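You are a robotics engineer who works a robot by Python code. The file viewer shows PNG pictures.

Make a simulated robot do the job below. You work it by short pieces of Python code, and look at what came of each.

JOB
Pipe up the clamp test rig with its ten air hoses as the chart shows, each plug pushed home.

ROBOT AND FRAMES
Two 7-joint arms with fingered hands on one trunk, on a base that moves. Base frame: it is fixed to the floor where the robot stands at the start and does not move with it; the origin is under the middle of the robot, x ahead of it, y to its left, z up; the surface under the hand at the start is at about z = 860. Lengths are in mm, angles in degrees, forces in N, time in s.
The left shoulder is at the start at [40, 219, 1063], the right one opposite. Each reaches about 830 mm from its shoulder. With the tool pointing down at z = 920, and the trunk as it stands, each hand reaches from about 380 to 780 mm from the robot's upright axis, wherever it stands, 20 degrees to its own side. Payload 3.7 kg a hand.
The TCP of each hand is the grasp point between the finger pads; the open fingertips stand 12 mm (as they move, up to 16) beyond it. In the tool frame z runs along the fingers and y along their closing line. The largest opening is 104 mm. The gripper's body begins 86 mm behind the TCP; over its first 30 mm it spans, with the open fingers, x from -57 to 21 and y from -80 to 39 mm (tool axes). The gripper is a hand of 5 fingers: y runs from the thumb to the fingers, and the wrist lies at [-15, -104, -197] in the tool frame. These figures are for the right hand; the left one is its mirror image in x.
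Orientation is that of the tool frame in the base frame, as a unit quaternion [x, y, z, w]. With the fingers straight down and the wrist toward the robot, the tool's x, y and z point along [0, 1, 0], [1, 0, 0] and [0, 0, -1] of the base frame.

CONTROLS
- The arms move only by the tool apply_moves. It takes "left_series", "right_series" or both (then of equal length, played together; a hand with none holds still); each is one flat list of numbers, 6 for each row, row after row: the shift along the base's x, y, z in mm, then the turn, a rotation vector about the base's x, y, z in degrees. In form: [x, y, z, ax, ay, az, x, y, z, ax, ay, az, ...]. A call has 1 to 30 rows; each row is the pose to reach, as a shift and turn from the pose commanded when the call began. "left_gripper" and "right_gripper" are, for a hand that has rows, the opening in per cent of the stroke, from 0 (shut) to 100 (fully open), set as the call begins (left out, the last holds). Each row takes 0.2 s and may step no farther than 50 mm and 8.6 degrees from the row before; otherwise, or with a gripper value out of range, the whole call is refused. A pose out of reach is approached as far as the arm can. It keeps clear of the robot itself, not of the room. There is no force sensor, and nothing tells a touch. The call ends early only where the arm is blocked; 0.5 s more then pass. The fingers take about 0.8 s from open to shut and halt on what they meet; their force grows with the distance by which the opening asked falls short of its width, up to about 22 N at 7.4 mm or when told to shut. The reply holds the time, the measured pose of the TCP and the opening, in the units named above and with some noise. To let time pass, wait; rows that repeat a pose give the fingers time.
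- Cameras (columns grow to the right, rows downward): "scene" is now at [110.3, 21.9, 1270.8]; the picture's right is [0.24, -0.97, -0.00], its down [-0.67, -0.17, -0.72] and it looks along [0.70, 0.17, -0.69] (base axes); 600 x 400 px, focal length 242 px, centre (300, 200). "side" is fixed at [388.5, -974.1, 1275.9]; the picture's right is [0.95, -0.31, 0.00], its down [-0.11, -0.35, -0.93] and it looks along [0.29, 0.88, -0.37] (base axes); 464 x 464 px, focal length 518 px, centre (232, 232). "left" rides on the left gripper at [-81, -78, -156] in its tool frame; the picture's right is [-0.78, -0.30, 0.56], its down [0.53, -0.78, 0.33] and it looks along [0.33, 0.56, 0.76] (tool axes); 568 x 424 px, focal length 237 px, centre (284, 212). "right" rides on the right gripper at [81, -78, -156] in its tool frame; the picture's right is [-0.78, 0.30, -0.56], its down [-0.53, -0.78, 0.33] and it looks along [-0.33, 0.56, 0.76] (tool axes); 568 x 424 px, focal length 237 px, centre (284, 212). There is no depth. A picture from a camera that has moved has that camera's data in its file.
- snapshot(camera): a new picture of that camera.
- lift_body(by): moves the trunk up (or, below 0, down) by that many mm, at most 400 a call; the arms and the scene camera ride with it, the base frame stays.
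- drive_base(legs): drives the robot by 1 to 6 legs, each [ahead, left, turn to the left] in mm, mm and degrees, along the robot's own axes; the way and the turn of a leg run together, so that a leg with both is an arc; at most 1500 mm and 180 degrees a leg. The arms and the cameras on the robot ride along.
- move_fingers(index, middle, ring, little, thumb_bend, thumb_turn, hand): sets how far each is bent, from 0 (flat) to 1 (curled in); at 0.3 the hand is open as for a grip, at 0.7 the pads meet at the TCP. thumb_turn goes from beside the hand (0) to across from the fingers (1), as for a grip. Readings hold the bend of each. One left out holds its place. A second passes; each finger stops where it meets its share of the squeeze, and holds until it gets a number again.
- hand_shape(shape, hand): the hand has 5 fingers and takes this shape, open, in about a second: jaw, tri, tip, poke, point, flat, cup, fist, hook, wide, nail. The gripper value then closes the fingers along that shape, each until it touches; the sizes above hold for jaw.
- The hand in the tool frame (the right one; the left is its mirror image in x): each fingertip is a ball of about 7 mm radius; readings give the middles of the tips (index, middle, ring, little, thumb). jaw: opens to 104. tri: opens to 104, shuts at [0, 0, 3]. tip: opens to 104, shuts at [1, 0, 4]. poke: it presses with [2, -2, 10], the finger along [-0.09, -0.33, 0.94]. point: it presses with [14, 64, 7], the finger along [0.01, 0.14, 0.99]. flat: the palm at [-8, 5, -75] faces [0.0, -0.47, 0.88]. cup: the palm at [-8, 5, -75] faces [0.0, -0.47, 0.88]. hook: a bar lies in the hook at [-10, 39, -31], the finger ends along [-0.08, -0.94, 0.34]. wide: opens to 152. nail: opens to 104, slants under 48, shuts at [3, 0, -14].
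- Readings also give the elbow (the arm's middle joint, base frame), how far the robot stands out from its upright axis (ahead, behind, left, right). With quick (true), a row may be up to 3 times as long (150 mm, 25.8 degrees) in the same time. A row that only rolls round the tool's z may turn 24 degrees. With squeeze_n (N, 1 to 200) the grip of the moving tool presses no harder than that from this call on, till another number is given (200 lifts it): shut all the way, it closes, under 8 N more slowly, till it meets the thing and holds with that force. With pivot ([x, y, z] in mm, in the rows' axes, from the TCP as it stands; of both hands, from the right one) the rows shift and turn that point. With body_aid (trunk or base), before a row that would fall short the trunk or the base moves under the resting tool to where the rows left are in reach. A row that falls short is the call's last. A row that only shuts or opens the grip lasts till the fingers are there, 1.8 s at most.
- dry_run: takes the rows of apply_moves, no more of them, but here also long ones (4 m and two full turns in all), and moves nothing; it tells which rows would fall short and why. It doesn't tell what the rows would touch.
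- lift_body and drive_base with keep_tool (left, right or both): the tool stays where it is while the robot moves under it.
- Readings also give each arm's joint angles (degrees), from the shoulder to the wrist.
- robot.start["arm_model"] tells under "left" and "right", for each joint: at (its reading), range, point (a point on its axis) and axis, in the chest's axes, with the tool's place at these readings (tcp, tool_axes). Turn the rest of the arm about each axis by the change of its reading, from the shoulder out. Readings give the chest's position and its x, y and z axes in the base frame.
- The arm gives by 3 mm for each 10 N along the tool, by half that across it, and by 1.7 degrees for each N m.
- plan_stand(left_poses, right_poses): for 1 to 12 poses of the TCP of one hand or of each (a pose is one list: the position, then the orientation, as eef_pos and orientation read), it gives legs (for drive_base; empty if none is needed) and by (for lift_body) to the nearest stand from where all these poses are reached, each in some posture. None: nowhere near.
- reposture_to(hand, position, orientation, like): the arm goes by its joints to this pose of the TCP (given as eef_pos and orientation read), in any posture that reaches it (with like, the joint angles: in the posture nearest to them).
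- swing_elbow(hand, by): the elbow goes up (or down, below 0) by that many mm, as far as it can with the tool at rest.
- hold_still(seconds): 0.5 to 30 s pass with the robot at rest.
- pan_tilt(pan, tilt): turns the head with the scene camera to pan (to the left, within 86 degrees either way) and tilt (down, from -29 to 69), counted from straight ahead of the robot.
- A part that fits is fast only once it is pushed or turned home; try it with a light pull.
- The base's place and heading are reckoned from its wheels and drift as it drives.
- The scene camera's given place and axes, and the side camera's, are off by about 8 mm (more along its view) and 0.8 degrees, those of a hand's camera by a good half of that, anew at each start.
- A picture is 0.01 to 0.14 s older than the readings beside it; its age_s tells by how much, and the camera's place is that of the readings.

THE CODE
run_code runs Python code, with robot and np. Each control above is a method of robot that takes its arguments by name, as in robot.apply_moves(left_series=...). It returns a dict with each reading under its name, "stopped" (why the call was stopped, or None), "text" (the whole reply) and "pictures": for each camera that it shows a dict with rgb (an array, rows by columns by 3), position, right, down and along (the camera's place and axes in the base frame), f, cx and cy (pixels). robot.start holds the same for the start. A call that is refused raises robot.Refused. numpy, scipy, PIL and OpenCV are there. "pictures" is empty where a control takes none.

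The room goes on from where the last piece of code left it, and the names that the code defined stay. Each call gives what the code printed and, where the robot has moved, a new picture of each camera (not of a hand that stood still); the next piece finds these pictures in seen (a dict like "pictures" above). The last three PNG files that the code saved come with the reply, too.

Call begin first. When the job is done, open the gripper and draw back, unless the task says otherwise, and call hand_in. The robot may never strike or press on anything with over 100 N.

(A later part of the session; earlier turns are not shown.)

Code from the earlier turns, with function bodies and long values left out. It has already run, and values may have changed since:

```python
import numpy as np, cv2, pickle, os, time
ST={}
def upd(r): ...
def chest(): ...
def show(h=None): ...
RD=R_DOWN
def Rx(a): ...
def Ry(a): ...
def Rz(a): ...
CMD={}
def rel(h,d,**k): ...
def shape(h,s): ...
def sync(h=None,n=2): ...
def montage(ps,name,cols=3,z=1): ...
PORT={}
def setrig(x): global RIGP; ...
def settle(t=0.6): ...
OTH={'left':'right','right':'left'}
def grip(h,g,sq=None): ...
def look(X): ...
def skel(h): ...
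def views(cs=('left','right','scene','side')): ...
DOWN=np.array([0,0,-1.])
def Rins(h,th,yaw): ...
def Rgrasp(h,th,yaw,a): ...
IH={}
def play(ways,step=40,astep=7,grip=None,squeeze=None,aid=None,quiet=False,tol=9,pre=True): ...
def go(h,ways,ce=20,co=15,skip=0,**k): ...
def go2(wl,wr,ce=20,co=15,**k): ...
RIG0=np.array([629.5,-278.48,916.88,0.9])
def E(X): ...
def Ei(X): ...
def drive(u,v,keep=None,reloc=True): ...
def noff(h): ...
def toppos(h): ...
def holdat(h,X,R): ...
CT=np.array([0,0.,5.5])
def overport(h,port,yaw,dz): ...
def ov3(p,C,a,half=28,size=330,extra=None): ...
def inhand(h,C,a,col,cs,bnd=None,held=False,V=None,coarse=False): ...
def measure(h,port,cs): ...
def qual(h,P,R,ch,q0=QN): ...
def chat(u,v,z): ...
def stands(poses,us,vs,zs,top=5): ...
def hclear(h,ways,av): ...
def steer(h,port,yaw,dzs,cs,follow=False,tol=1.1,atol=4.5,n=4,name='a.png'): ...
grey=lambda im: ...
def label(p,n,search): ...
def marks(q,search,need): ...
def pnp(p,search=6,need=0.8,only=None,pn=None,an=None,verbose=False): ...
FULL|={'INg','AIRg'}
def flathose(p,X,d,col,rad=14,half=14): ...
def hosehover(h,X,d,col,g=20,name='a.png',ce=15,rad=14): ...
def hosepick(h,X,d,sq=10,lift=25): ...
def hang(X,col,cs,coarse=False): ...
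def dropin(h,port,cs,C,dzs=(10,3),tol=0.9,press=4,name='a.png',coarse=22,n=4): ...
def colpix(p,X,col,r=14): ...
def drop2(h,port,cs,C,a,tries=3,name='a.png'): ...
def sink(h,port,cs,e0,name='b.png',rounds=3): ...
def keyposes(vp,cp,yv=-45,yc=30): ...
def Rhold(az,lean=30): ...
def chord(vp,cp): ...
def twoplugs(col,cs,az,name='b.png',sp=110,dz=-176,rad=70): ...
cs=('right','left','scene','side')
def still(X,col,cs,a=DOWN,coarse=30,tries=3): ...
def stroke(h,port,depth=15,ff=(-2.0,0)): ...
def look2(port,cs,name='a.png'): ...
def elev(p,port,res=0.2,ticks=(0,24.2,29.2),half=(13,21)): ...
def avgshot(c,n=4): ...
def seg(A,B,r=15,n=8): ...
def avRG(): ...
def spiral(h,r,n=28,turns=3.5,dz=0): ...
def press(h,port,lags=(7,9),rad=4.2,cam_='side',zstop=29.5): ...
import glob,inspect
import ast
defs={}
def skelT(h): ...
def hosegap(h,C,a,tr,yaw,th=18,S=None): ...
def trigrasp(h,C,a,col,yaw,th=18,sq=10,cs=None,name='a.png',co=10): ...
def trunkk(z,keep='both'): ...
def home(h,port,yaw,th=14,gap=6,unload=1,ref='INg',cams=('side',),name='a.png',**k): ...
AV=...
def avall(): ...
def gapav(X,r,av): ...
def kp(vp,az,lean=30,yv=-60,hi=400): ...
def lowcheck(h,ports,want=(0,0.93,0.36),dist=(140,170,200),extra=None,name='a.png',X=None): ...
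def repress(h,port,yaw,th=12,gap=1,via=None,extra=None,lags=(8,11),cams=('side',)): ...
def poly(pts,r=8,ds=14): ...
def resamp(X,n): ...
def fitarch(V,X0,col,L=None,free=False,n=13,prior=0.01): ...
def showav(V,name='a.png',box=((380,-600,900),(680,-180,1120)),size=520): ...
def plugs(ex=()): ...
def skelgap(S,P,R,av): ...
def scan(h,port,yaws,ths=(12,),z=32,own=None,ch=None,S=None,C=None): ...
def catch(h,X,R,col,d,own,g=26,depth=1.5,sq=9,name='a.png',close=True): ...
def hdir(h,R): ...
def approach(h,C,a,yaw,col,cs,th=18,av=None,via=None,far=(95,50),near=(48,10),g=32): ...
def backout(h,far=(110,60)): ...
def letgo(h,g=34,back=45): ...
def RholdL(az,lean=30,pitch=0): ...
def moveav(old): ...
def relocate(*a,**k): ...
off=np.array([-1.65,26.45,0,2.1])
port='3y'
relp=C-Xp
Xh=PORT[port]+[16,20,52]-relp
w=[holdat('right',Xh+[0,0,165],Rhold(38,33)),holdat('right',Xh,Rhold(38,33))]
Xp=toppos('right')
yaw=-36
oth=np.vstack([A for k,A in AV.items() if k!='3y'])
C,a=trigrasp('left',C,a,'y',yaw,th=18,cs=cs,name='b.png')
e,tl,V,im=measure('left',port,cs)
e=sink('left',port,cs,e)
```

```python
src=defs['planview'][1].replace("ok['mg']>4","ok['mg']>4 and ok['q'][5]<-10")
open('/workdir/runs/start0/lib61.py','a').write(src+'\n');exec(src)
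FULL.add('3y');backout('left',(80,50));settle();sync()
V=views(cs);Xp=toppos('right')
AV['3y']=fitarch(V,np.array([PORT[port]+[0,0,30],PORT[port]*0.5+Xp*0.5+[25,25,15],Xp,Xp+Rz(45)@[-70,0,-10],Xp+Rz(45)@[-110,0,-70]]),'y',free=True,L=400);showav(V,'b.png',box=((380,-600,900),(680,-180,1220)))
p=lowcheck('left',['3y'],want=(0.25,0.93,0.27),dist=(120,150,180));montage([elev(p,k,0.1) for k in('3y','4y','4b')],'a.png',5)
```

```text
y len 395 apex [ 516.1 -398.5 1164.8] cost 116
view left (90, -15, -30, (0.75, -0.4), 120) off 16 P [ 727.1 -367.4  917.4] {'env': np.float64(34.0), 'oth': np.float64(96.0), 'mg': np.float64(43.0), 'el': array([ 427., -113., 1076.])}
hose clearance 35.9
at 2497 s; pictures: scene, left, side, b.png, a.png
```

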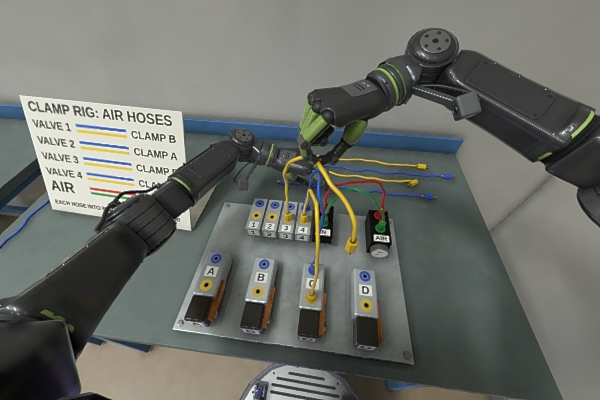

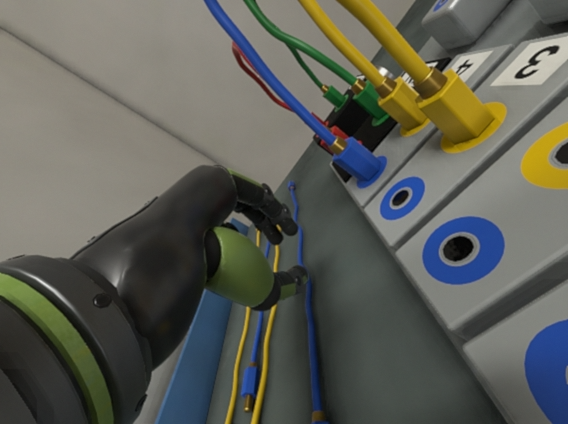

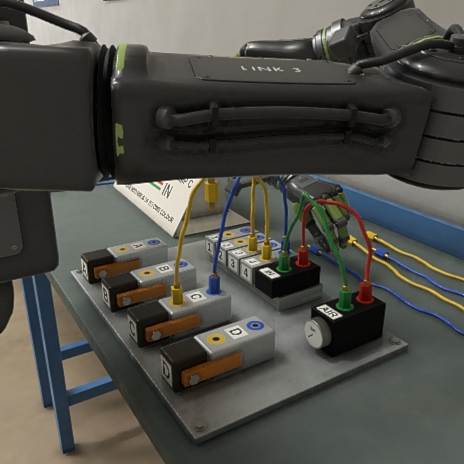

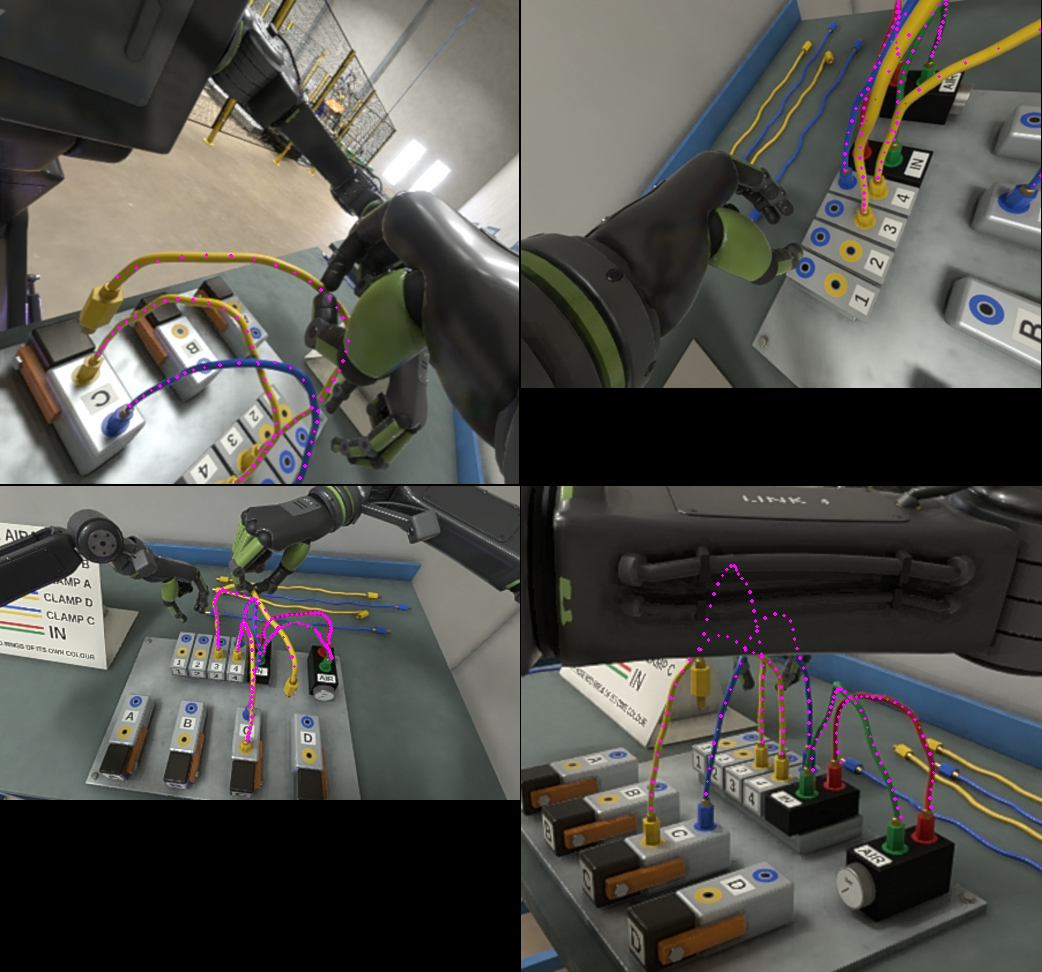

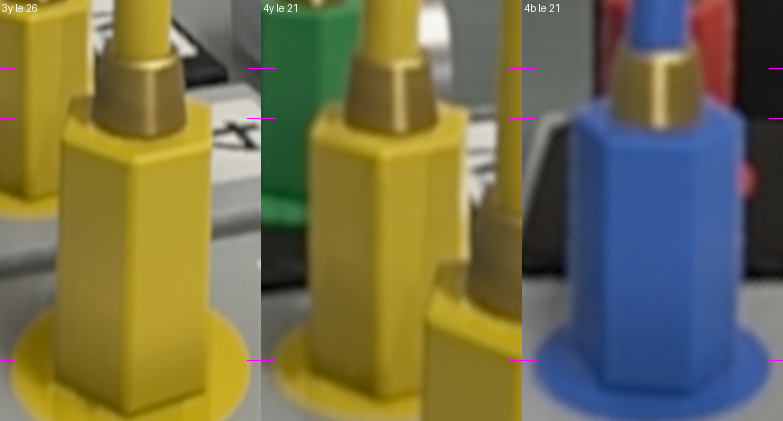

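```python
P,R=CMD['left'];go('left',[(P+[0,30,70],R),([640,-200,1150],Rins('left',25,-45))],ce=10);sync()
shape('left','nail');grip('left',24);sync();show()
src='''
def arclen(A): return np.r_[0,np.cumsum(np.linalg.norm(np.diff(A[:,:3],axis=0),axis=1))]
def hosept(A,s):
    S=arclen(A);f=lambda t:np.array([np.interp(t,S,A[:,k]) for k in range(3)]);d=f(s-10)-f(s+10);return f(s),d/np.linalg.norm(d)
def catchplan(h,own,ss,rolls,top=6,ch=None):
    """tool x along the hose (index side toward the free end); roll = turn about the hose"""
    S=skelT(h);O=skel(OTH[h]);oth=np.vstack([A for k,A in AV.items() if k!=own]+[plugs()]);out=[]
    for s in ss:
        X,d=hosept(AV[own],s);az=np.degrees(np.arctan2(d[1],d[0]));pit=-np.degrees(np.arcsin(d[2]))
        for roll in rolls:
          for dp in(0,-15):
            R=Rz(az)@Ry(pit+dp)@Rx(-roll if h=='left' else roll)@Rz(-90 if h=='left' else 90)@RD;P=X-R@noff(h)
            go_=min(skelgap(S,P-R[:,2]*t,R,O) for t in(0,25,60));gh=min(skelgap(S,P-R[:,2]*t,R,oth) for t in(0,25));m,q,el=qual(h,P,R,ch or chest(),ST[h+'_joint angles'])
            out.append((min(go_,gh+5,m*1.5),s,roll,dp,round(go_),round(gh),round(m),round(az),round(pit),X,d,R))
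    out.sort(key=lambda o:-o[0])
    for o in out[:top]: print('s',o[1],'roll',o[2],'dp',o[3],'hand',o[4],'hoses',o[5],'mg',o[6],'az',o[7],'pitch',o[8],o[9])
    return out
'''
open('/workdir/runs/start0/lib61.py','a').write(src);exec(src)
o=catchplan('left','3y',(170,185,200),(20,35,50,65),12)
```

```text
left T [ 639.5 -199.5 1148.3] z [-0.29, -0.3, -0.91] y [0.71, -0.71, 0.01] open 24.6 q [87.9, 51.6, -66.7, 78.3, 117.4, -81.7, -10.6] elb [ 368.3   28.9 1218. ]
right T [ 534.3 -374.9 1157.4] z [-0.34, 0.42, -0.84] y [-0.51, 0.67, 0.54] open 0.0 q [88.4, 24.7, -78.2, 80.8, 152.1, -74.7, -72.0] elb [ 496.7 -758.5 1215.8]
s 170 roll 20 dp 0 hand 69 hoses 37 mg 30 az 43 pitch 60 [ 576.9 -329.7 1112.7]
s 170 roll 20 dp -15 hand 61 hoses 37 mg 35 az 43 pitch 60 [ 576.9 -329.7 1112.7]
s 185 roll 20 dp 0 hand 50 hoses 37 mg 36 az 40 pitch 51 [ 570.8 -335.1 1125.3]
s 185 roll 20 dp -15 hand 38 hoses 37 mg 32 az 40 pitch 51 [ 570.8 -335.1 1125.3]
s 185 roll 35 dp 0 hand 49 hoses 43 mg 23 az 40 pitch 51 [ 570.8 -335.1 1125.3]
s 185 roll 35 dp -15 hand 39 hoses 42 mg 22 az 40 pitch 51 [ 570.8 -335.1 1125.3]
s 170 roll 35 dp 0 hand 69 hoses 43 mg 22 az 43 pitch 60 [ 576.9 -329.7 1112.7]
s 170 roll 35 dp -15 hand 60 hoses 43 mg 20 az 43 pitch 60 [ 576.9 -329.7 1112.7]
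s 200 roll 20 dp 0 hand 26 hoses 36 mg 32 az 39 pitch 39 [ 562.7 -341.7 1136. ]
s 200 roll 35 dp 0 hand 25 hoses 42 mg 23 az 39 pitch 39 [ 562.7 -341.7 1136. ]
s 200 roll 50 dp -15 hand 14 hoses 47 mg 11 az 39 pitch 39 [ 562.7 -341.7 1136. ]
s 200 roll 35 dp -15 hand 13 hoses 42 mg 19 az 39 pitch 39 [ 562.7 -341.7 1136. ]
at 2506 s; pictures: scene, left, side
```

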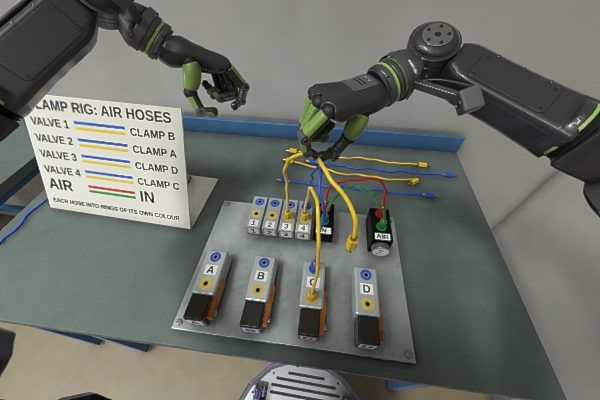

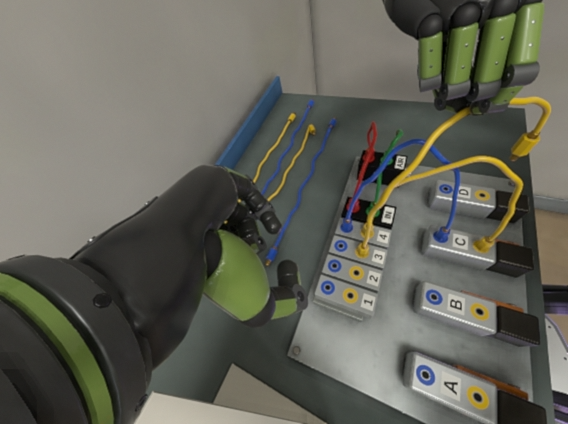

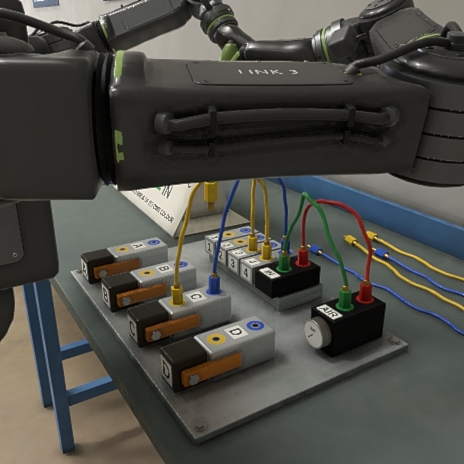

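```python
o=catchplan('left','3y',(195,),(25,),2);o=[x for x in o if x[3]==0][0];X,d,R=o[9:]
catch('left',X,R,'y',d,'3y',g=24,depth=1.0)
```

```text
s 195 roll 25 dp 0 hand 34 hoses 38 mg 31 az 39 pitch 43 [ 565.5 -339.4 1132.6]
s 195 roll 25 dp -15 hand 20 hoses 38 mg 26 az 39 pitch 43 [ 565.5 -339.4 1132.6]
gap to others 37 path 62.2
hose [ 566.2 -341.4 1131.8] [0.4, 0.32, -0.86] score 1.05 ['left', 'scene']
hose in hand [ 1.4 -2.9 30.5]
hose [ 566.9 -340.9 1132.3] [0.29, 0.6, -0.74] score 1.10 ['left', 'scene']
hose in hand [ 0.2  1.1 -1.5]
tips [ -4.9   5.3 -12.7] [ -1.4 -12.  -15.1] gap 17.3
at 2516 s; pictures: scene, left, side, a.png
```

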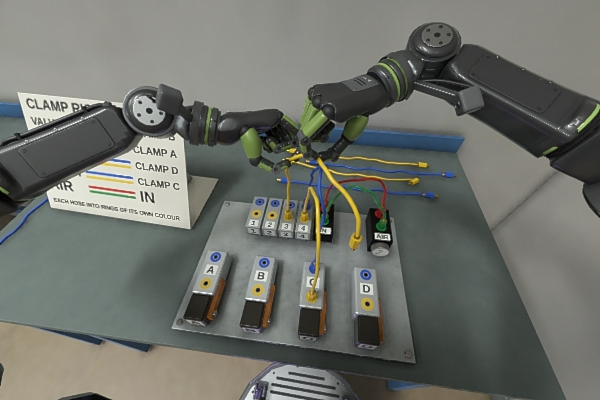

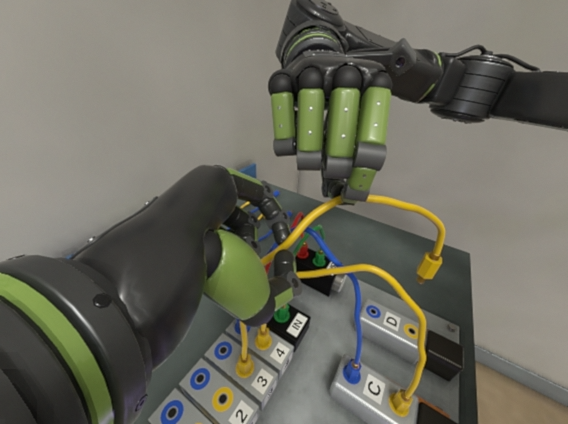

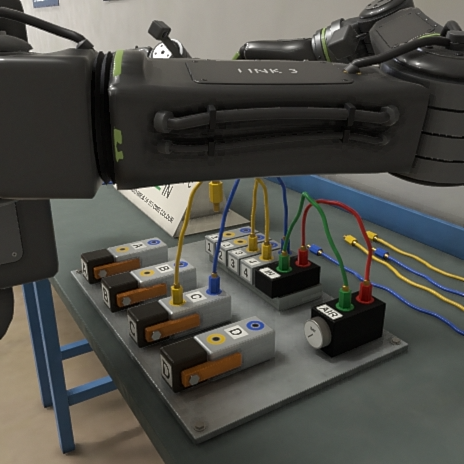

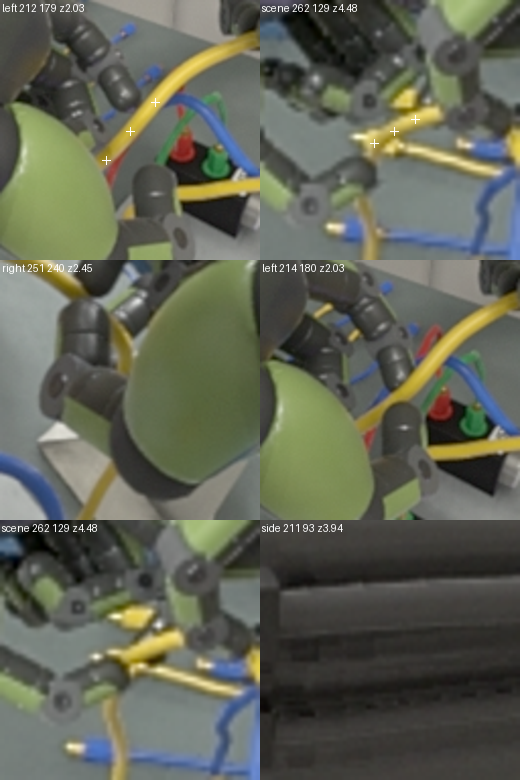

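```python
XL=toppos('left');XR=toppos('right');RL=CMD['left'][1];RR=CMD['right'][1]
XL2=XL+[0,-10,-5];XR2=XL2+Rz(18)@(XR-XL)+[0,0,-8]
go2([holdat('left',XL2,Rz(18)@RL)],[holdat('right',XR2,Rz(8)@RR)],co=2,step=6,astep=3)
letgo('right',30,40);rel('right',[-20,-90,30]);settle(2)
upd(robot.swing_elbow(hand='right',by=120));sync()
V=views(cs);XL=toppos('left')
C,a,V=still(XL+Rz(60)@[-115,0,-160],'y',cs,DOWN,60);print(C-XL)
AV['3y']=fitarch(V,np.array([PORT[port]+[0,0,30],PORT[port]*0.5+XL*0.5+[5,5,15],XL,XL*0.5+C*0.5+Rz(60)@[-20,0,50],C+[0,0,17]]),'y',L=400);showav(V,'b.png',box=((380,-600,900),(680,-180,1220)))
montage([ov3(p,C,a,45,260) for p in V.values()],'a.png',4)
```

```text
Traceback (most recent call last):
  File "code263", line 6, in <module>
    V=views(cs);XL=toppos('left')
ValueError: operands could not be broadcast together with shapes (121,121) (3,3)
at 2528 s; pictures: scene, right, left, side
```

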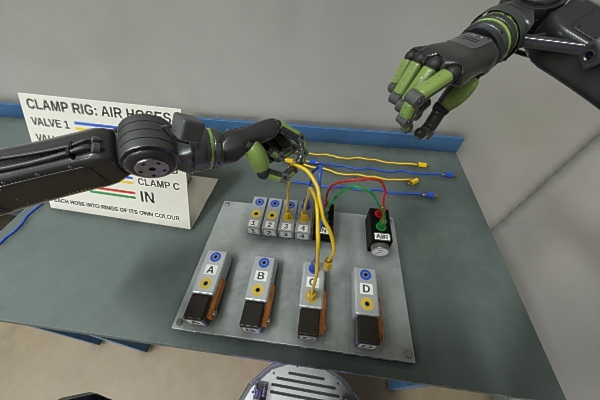

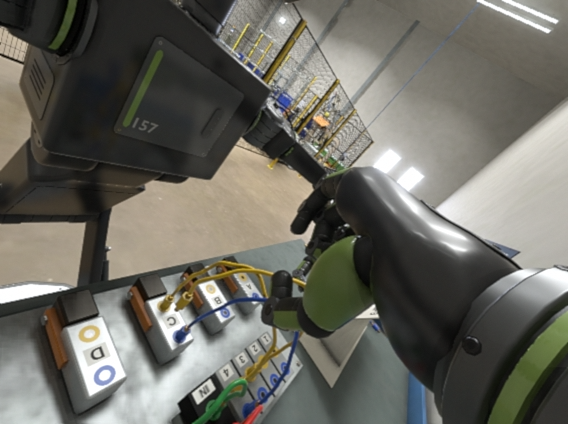

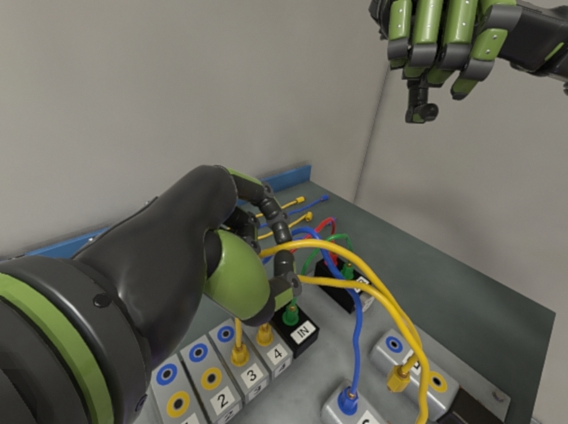

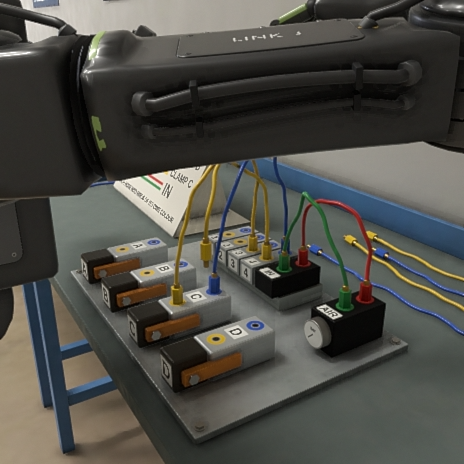

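```python
import subprocess
print(subprocess.run("grep -nE '(^|[^A-Za-z_])(RR|RL|XL|XR)([^A-Za-z_0-9]|$)' /workdir/runs/start0/lib*.py | cut -c1-260",shell=True,capture_output=True,text=True).stdout)
gl=set()
for fn in sorted(glob.glob('/workdir/runs/start0/lib*.py')):
    for n in ast.parse(open(fn).read()).body:
        if isinstance(n,ast.Assign):
            for t in ast.walk(n):
                if isinstance(t,ast.Name) and isinstance(t.ctx,ast.Store): gl.add(t.id)
print(sorted(gl))
```

```text
/workdir/runs/start0/lib5.py:21:RR=12.0
/workdir/runs/start0/lib5.py:30:    tp=((rr<RR)&(rr>6.5)).astype(np.float32)
/workdir/runs/start0/lib5.py:48:        f=least_squares(lambda x:np.hypot(*(pts-x[:2]).T)-x[2],np.r_[c*res,RR],loss='soft_l1',f_scale=0.3)

['AM', 'BL', 'BR', 'CAMT', 'CL', 'CMD', 'COR', 'CR', 'CT', 'DOWN', 'FULL', 'G', 'GEO', 'GW', 'HR', 'HS', 'IH', 'LAST', 'NL', 'NR', 'OTH', 'PHI', 'QN', 'RD', 'RIG', 'RIG0', 'RR', 'R_DOWN', 'ST', 'TP', 'TR', 'TV', 'ZH', 'ZP', 'ZT', '_AM', '_a12', '_a6', '_an', '_cn', '_relocate0', 'c', 'h', 'names']
at 2528 s; pictures: none, as the robot has not moved
```

```python
RR=12.0
V=views(cs);XL=toppos('left')
C,a,V=still([470,-440,985],'y',cs,DOWN,45);print(C-XL)
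AV['3y']=fitarch(V,np.array([PORT[port]+[0,0,30],PORT[port]*0.5+XL*0.5+[5,5,15],XL,XL*0.5+C*0.5+Rz(45)@[-15,0,50],C+[0,0,17]]),'y',L=400);showav(V,'b.png',box=((380,-600,900),(680,-180,1220)))
montage([ov3(p,C,a,45,260) for p in V.values()],'a.png',4)
go('right',([470,-620,1200],Rins('right',20,10)));shape('right','tri');grip('right',32);sync()
for ch in(chest(),chat(0,-450,1300)):
  scan('right','Dy',range(-45,31,15),(18,),own='3y',C=C,ch=ch)
scan('right','Dy',range(-45,31,15),(14,),own='3y',ch=ch)
```

```text
plug [ 459.9 -429.5  986.7] axis [-0.02, -0.06, -1.0] fit 0.55 n235/10 ['right', 'left', 'scene', 'side']
[ -96.4  -81.  -136.7]
y len 396 apex [ 543.2 -371.3 1129.7] cost 305
18 -45 {'4y': (-7, -7), '3y': (18, 18)} mg -26 env (96.5, 'clamps')
18 -30 {'4y': (-7, -7), '3y': (17, 17)} mg 4 env (96.0, 'clamps')
18 -15 {'4y': (2, 2), '4b': (15, 15), '3y': (15, 15)} mg -3 env (95.5, 'clamps')
18 0 {'4y': (9, 9), '4b': (10, 10), '3y': (13, 13)} mg -12 env (95.2, 'clamps')
18 15 {'4y': (16, 16), '4b': (3, 3), '3y': (10, 10)} mg -10 env (95.2, 'clamps')
18 30 {'4b': (0, 0), '3y': (7, 7)} mg 4 env (95.2, 'clamps')
18 -45 {'4y': (-7, -7), '3y': (18, 18)} mg 4 env (96.5, 'clamps')
18 -30 {'4y': (-7, -7), '3y': (17, 17)} mg 11 env (96.0, 'clamps')
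18 -15 {'4y': (2, 2), '4b': (15, 15), '3y': (15, 15)} mg 24 env (95.5, 'clamps')
18 0 {'4y': (9, 9), '4b': (10, 10), '3y': (13, 13)} mg 28 env (95.2, 'clamps')
18 15 {'4y': (16, 16), '4b': (3, 3), '3y': (10, 10)} mg 30 env (95.2, 'clamps')
18 30 {'4b': (0, 0), '3y': (7, 7)} mg 34 env (95.2, 'clamps')
14 -45 {} mg 4 env (45.6, 'clamps')
14 -30 {} mg 16 env (45.6, 'clamps')
14 -15 {} mg 20 env (45.6, 'clamps')
14 0 {} mg 21 env (45.6, 'clamps')
14 15 {} mg 23 env (45.6, 'clamps')
14 30 {} mg 28 env (45.6, 'clamps')
at 2537 s; pictures: scene, right, side, b.png, a.png
```

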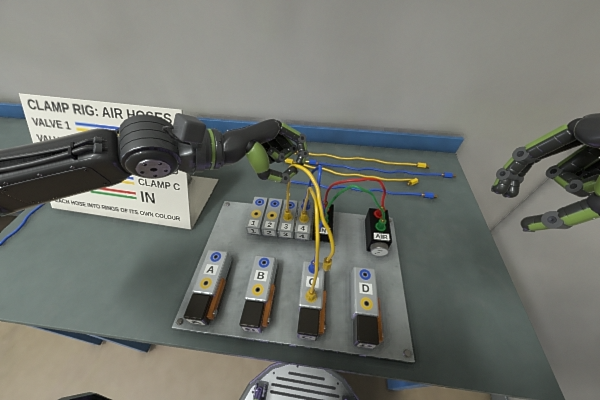

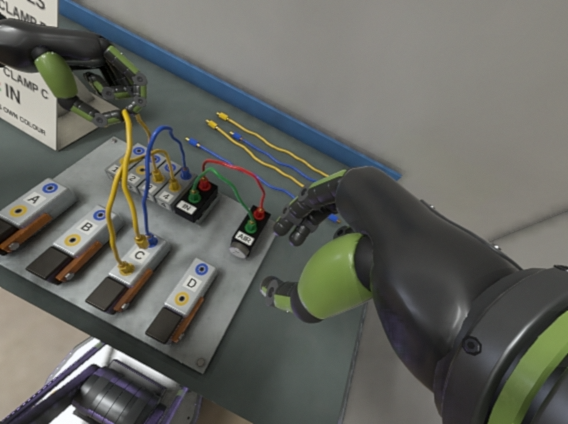

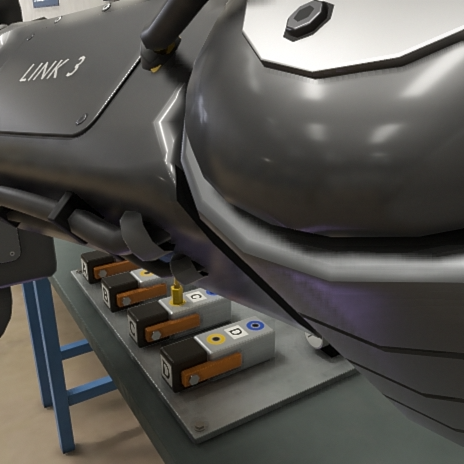

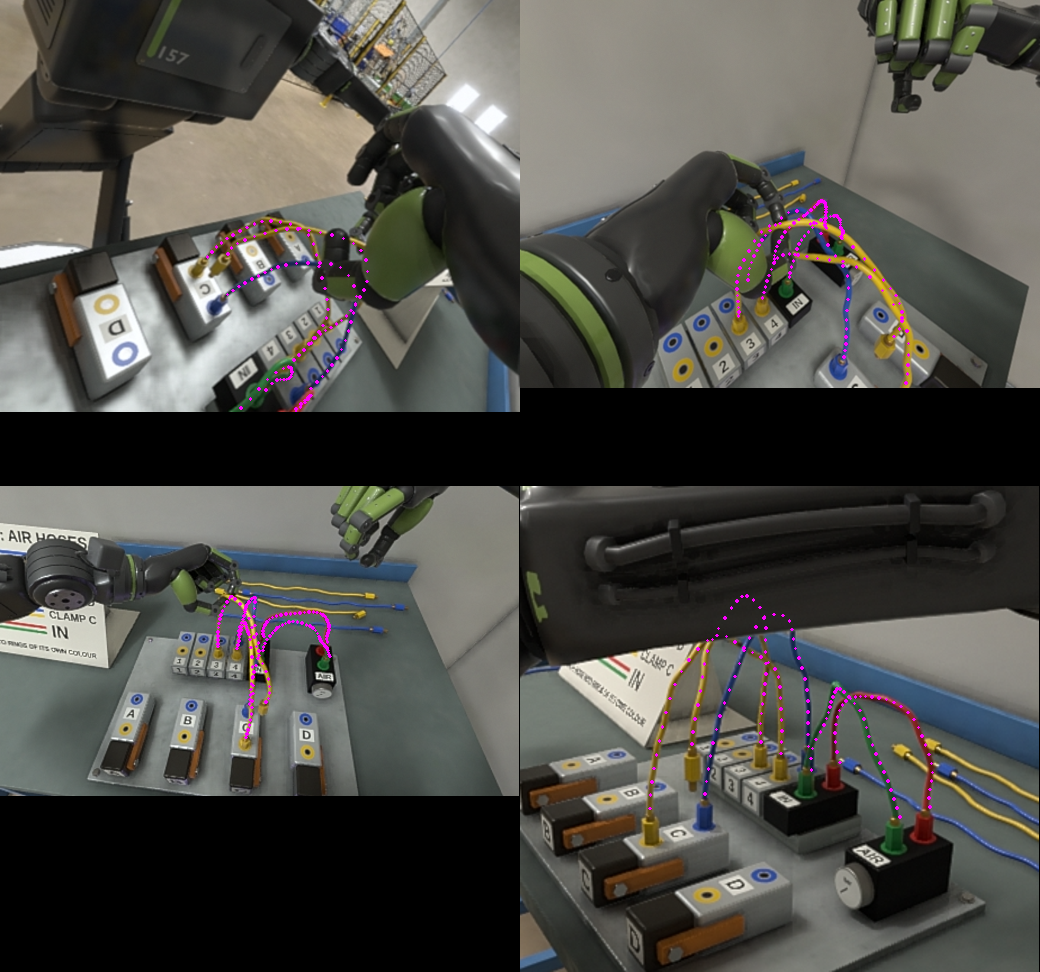

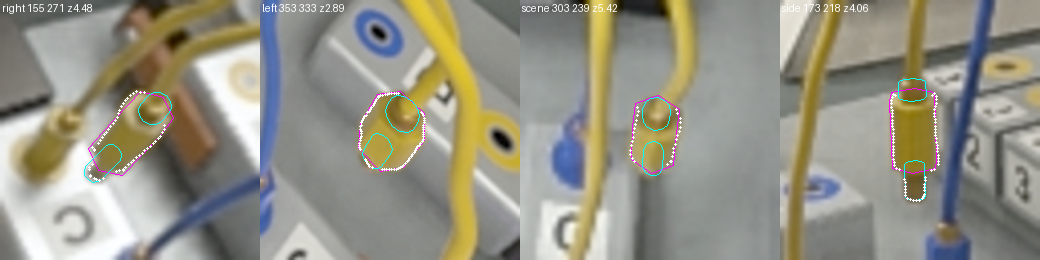

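```python
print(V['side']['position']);show();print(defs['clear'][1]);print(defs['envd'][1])
Rr=Rins('right',18,0);Rp=Rins('right',14,-10)
poses=[('right',C+[0,-25,0]-Rr@CT,Rr),('right',C+[0,-120,50]-Rr@CT,Rr),('right',PORT['Dy']+[0,0,30]-Rp@CT,Rp),('right',PORT['Dy']+[0,-100,90]-Rp@CT,Rp),('left',)+CMD['left']]
o=stands(poses,[-80,-40,0,40],[-520,-460,-400,-340],[1220,1280,1340],6)
```

```text
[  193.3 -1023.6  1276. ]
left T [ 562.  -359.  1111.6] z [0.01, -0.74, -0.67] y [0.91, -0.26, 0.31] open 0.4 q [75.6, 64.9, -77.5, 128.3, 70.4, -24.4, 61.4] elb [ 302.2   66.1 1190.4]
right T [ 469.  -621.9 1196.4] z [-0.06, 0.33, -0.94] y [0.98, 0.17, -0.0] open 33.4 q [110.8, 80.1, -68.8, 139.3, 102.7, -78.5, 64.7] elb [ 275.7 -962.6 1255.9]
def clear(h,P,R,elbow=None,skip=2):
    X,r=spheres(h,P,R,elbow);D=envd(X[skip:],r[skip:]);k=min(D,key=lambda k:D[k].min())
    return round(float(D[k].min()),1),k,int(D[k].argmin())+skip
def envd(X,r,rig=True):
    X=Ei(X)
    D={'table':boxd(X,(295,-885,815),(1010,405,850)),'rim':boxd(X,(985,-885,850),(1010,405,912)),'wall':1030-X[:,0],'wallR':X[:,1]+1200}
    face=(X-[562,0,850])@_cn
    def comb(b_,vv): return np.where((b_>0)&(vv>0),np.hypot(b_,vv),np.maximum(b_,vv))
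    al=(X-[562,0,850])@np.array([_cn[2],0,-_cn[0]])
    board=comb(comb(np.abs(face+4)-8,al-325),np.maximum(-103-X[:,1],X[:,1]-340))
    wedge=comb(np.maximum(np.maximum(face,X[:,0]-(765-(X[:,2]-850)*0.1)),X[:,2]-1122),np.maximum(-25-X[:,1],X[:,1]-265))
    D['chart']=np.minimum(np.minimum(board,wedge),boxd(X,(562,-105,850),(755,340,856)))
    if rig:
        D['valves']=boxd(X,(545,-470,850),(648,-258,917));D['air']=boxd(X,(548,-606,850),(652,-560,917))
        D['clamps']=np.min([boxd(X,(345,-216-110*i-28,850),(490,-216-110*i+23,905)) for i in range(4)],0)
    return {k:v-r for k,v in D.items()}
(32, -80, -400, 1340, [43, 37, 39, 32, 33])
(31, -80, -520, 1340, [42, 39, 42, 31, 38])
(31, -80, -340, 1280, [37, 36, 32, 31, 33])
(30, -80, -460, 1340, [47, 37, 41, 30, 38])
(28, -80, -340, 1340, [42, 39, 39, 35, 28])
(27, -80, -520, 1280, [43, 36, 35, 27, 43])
at 2537 s; pictures: none, as the robot has not moved
```

```python
go('right',([560,-590,1180],Rins('right',20,10)));upd(robot.swing_elbow(hand='right',by=-70));sync();show('right')
trunkk(1330,'left');drive(-60,-420,keep='left');show()
XL=toppos('left');settle(1);C,a,V=still([460,-430,987],'y',cs,DOWN,35);print(XL,C-XL,np.linalg.norm(XL-PORT['3y']-[0,0,30]))
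```

```text
right T [ 561.9 -587.9 1179.3] z [-0.06, 0.33, -0.94] y [0.98, 0.17, 0.0] open 33.4 q [77.4, 58.9, -42.8, 126.6, 83.4, -88.5, 63.1] elb [ 381.9 -911.5 1198.2]
rig at [0.78, 40.27, 0.0, 3.52] marks 17 rms 0.09 base [ -63.9 -421.9    0. ]
left T [ 563.4 -359.6 1112.2] z [0.01, -0.74, -0.67] y [0.91, -0.26, 0.31] open 0.4 q [76.2, 36.7, -73.3, 80.6, 105.9, -30.2, 15.8] elb [ 224.3  -10.4 1176.8]
right T [ 369.3 -567.3 1193.2] z [-0.06, 0.34, -0.94] y [0.98, 0.18, 0.0] open 33.4 q [76.8, 58.5, -41.7, 126.8, 83.3, -89.2, 63.2] elb [ 192.5 -891.1 1205.8]
plug [ 461.2 -430.5  985.2] axis [-0.01, -0.08, -1.0] fit 0.57 n211/5 ['right', 'left', 'scene', 'side']
[ 558.3 -351.1 1123.4] [ -97.1  -79.4 -138.2] 183.5447540603846
at 2551 s; pictures: scene, right, side
```

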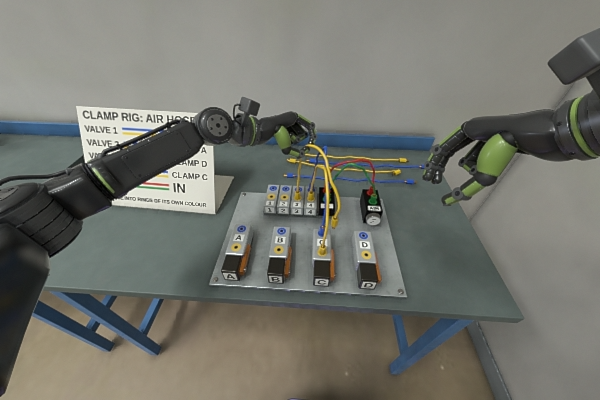

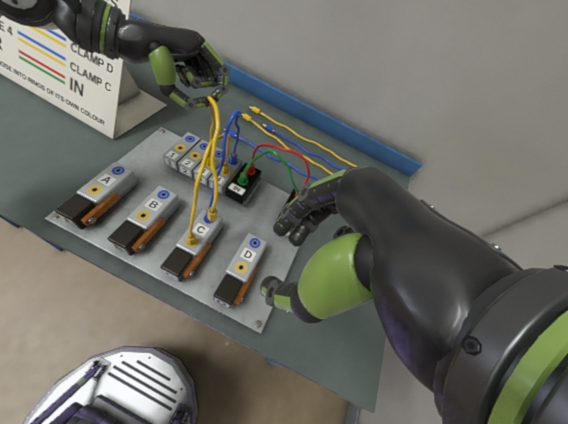

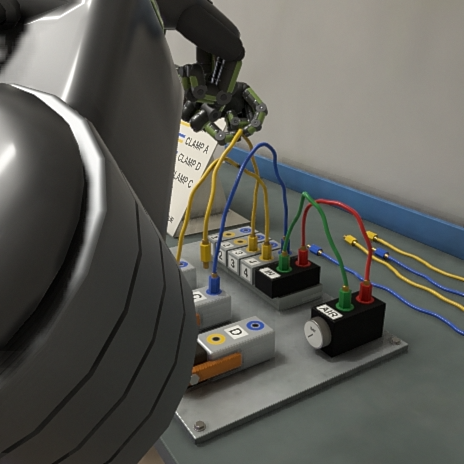

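```python
yaw=2;port='Dy'
C,a,V=approach('right',C,a,yaw,'y',cs,th=19,av=avall())
C,a=trigrasp('right',C,a,'y',yaw,th=19,cs=cs,name='b.png')
```

```text
hose clearance 39.9 pair at grasp (83.2, (4, 1))
plug [ 461.1 -430.3  984.1] axis [0.01, -0.05, -1.0] fit 0.53 n171/3 ['right', 'left', 'scene']
right c [-1.3  2.2  5.5] th 18.0 ph 0.8 open 33.4 tips y [ 23.1  23.3 -25.3] rings [14, 10, 16, 4] fit 0.57 n170 sd [0.5 0.6]
right c [2.8 1.4 3.4] th 16.0 ph -2.5 open 5.2 tips y [ 12.2   5.6 -10.6] rings [13, 9, 16, 4] fit 0.50 n50 sd [1.  1.1]
at 2559 s; pictures: scene, right, side, b.png
```

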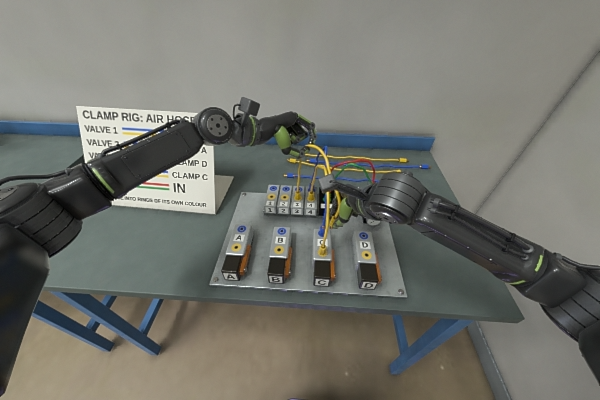

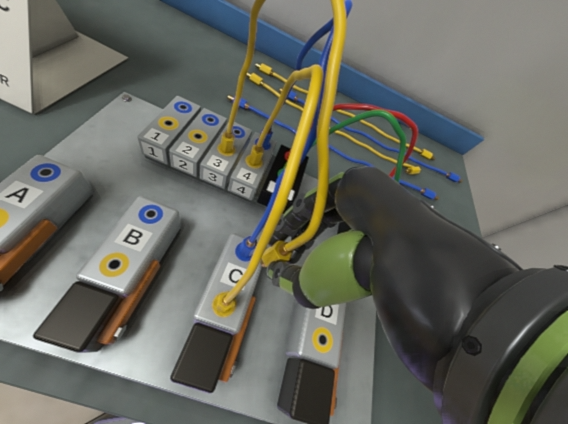

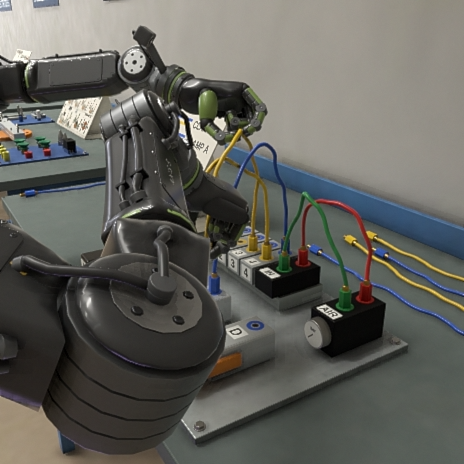

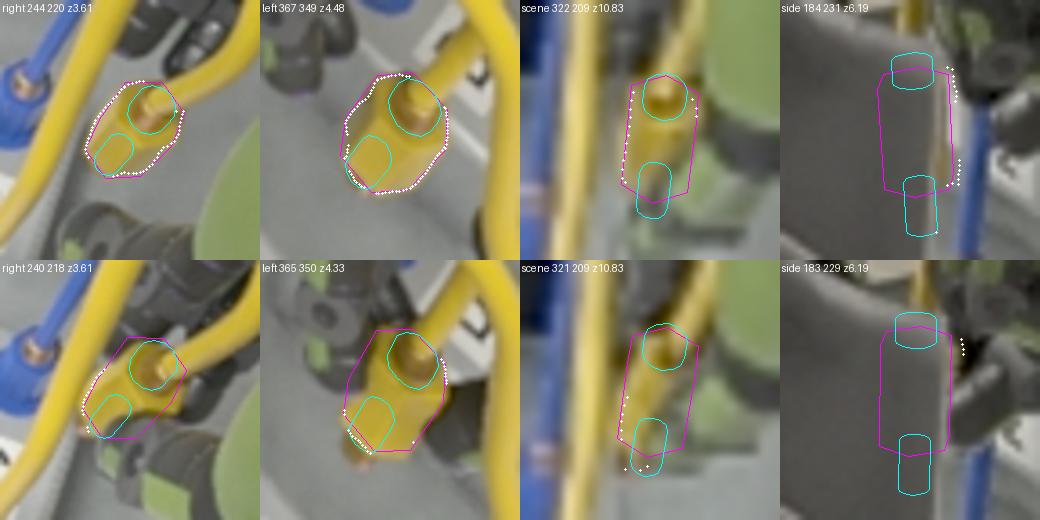

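```python
grip('right',32);settle(2)
cs3=('right','left','scene')
C,a,V=still(C,'y',cs3,DOWN,20)
CT0=CT.copy();CT=np.array([-3.,1.,5.5])
try:
    P,R=CMD['right'];Pr,Rr_=V['right']['real'];e=Rr_.T@(C-Pr)-CT;print(e);rel('right',R@e,step=6);settle(1)
    for it in range(3):
        C,a,V=inhand('right',C,a,'y',cs3);e=IH['right'][0]-CT
        if abs(e[0])<1.2 and abs(e[2])<1.5 and abs(e[1])<2: break
        rel('right',R@e*0.7,step=6);settle(1)
    ims=[ov3(p,C,a,30,260) for p in V.values()]
    grip('right',0,10);settle(0.8);C,a,V=inhand('right',C,a,'y',cs3,held=True)
    montage(ims+[ov3(p,C,a,30,260) for p in V.values()],'a.png',3)
finally: CT=CT0
```

```text
plug [ 461.5 -429.2  985.2] axis [0.06, 0.13, -0.99] fit 0.60 n160/0 ['right', 'left', 'scene']
[ 4.2  0.3 -1.8]
right c [-3.3 -0.8  4.8] th 9.3 ph 2.7 open 33.8 tips y [ 23.8  22.7 -25.2] rings [14, 10, 16] fit 0.65 n154 sd [0.4 0.7]
right c [-4.9  0.4  3.4] th 2.4 ph -5.4 open 6.9 tips y [  2.   11.9 -10.7] rings [14, 9, 16] fit 0.22 n54 sd [0.5 0.9]
at 2569 s; pictures: scene, right, side, a.png
```

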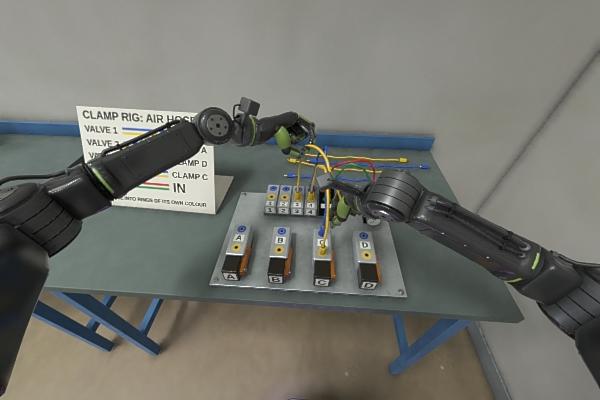

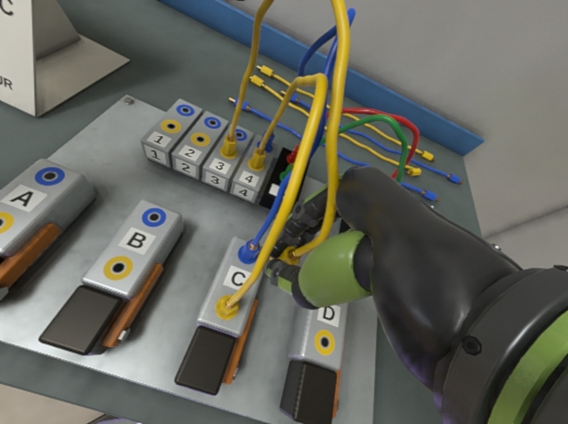

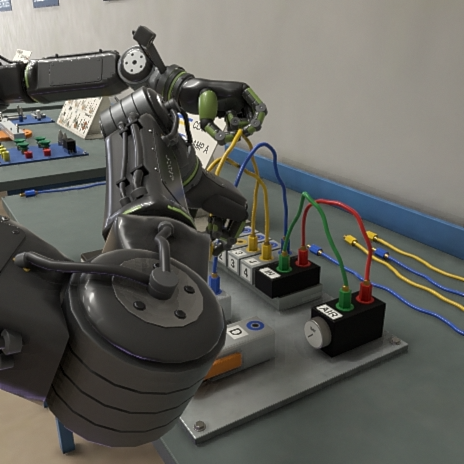

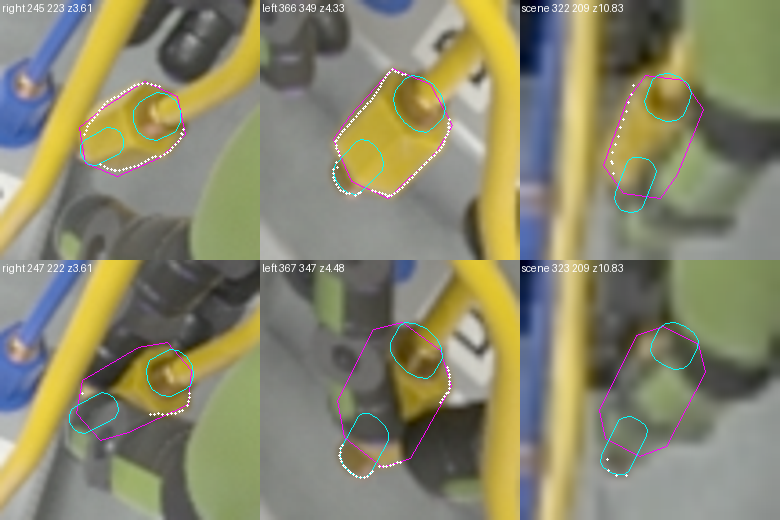

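```python
src='''
def regrasp(h,C,col,yaw,cs,x0,th=18,tries=3,name='a.png',sq=10):
    sg=1 if h=='right' else -1
    for k in range(tries):
        grip(h,32);settle(1.5);C,a,V=still(C,col,cs,DOWN,20);ct=np.array([x0,0.5,5.5]);R=Rgrasp(h,th,yaw,a)
        Pr,Rr=V[h]['real'];P0,R0=CMD[h];play({h:[(P0+(C-R@ct)-Pr,R)]},step=6,astep=3);settle(1)
        for it in range(4):
            C,a,V=inhand(h,C,a,col,cs);e=IH[h][0]-ct
            if abs(e[0])<0.9 and abs(e[2])<1.5 and abs(e[1])<2: break
            if it<3: rel(h,R@e*0.65,step=6);settle(1)
        ims=[ov3(p,C,a,30,260) for p in V.values()];xb=IH[h][0][0]
        grip(h,0,sq);settle(0.8);C,a,V=inhand(h,C,a,col,cs,held=True);t=np.array(ST[h+'_fingertips']);d=t[0,1]-t[1,1]
        if abs(d)<3.5: break
        x0=xb-sg*np.sign(d)*1.0
    montage(ims+[ov3(p,C,a,30,260) for p in V.values()],name,len(cs));return C,a
'''
open('/workdir/runs/start0/lib62.py','w').write(src);exec(src)
C,a=regrasp('right',C,'y',yaw,cs3,-1.8)
```

```text
plug [ 462.2 -430.4  986.2] axis [0.06, 0.12, -0.99] fit 0.46 n132/16 ['right', 'left', 'scene']
right c [-0.9  0.6  9. ] th 16.0 ph 0.0 open 33.2 tips y [ 23.7  24.3 -25.5] rings [16, 10, 16] fit 0.61 n166 sd [0.4 0.5]
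right c [-2.3 -2.   5.9] th 15.9 ph -0.0 open 33.2 tips y [ 23.7  24.3 -25.5] rings [16, 10, 16] fit 0.70 n166 sd [0.4 0.6]
right c [-0.9  1.8  6.1] th 16.4 ph -0.4 open 33.2 tips y [ 23.7  24.3 -25.5] rings [15, 10, 16] fit 0.55 n173 sd [0.4 0.5]
right c [-1.7  0.5  4.8] th 17.3 ph 0.6 open 8.4 tips y [  7.4   9.5 -12.8] rings [17, 9, 16] fit 0.41 n51 sd [1.2 1.2]
at 2579 s; pictures: scene, right, side, a.png
```

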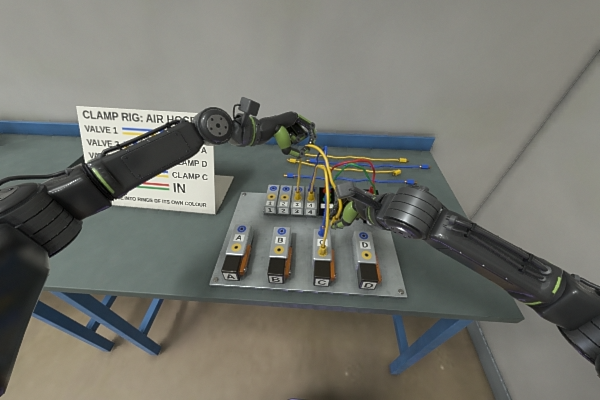

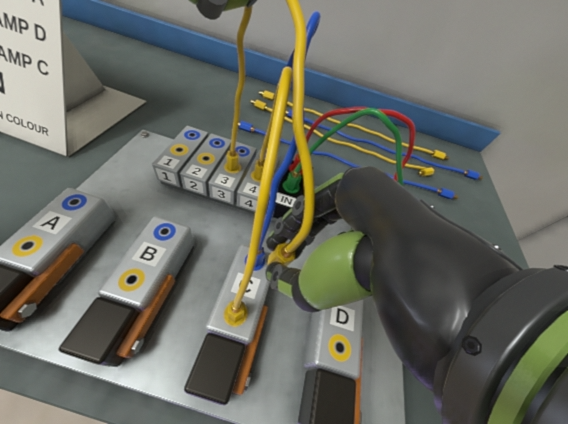

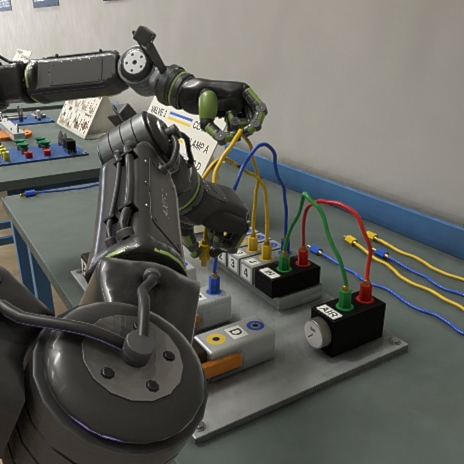

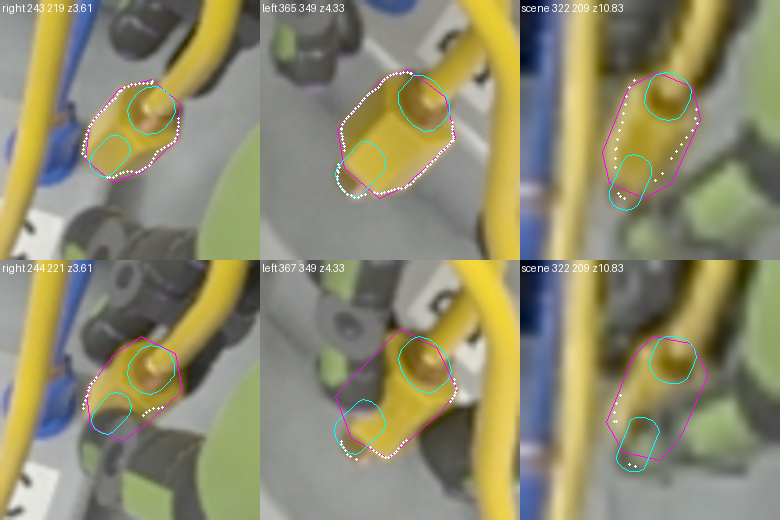

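```python
letgo('left',24,50);P,R=CMD['left'];go('left',(P+[-40,70,20],R));sync('left',1)
yaw=-8;w=overport('right','Dy',yaw,40);P,R=CMD['right']
go('right',[(P*0.5+w[0]*0.5+[0,0,8],R),w],step=8,astep=3,ce=4);settle(1)
upd(robot.swing_elbow(hand='right',by=150));sync()
e,tl,V,im=measure('right','Dy',cs);montage(im,'a.png',4);show()
```

```text
tip-port [-1.9  2.1 39.7] tilt 5.9 c [-1.8  1.   2.3] th 14 ph -5 fit 0.44 n97 lag [0. 0. 0.] [10, 10, 14, 7]
left T [ 521.8 -253.  1166.1] z [0.02, -0.74, -0.67] y [0.91, -0.26, 0.31] open 25.8 q [76.0, 52.7, -65.0, 87.9, 116.3, -41.1, 8.9] elb [ 167.2   53.3 1193.7]
right T [ 431.9 -517.9  971.5] z [0.04, 0.29, -0.95] y [0.99, -0.14, -0.01] open 7.2 q [96.9, 47.0, -114.4, 122.2, 41.0, -59.7, 111.1] elb [ 244.  -844.4 1253.8]
at 2593 s; pictures: scene, right, left, side, a.png
```

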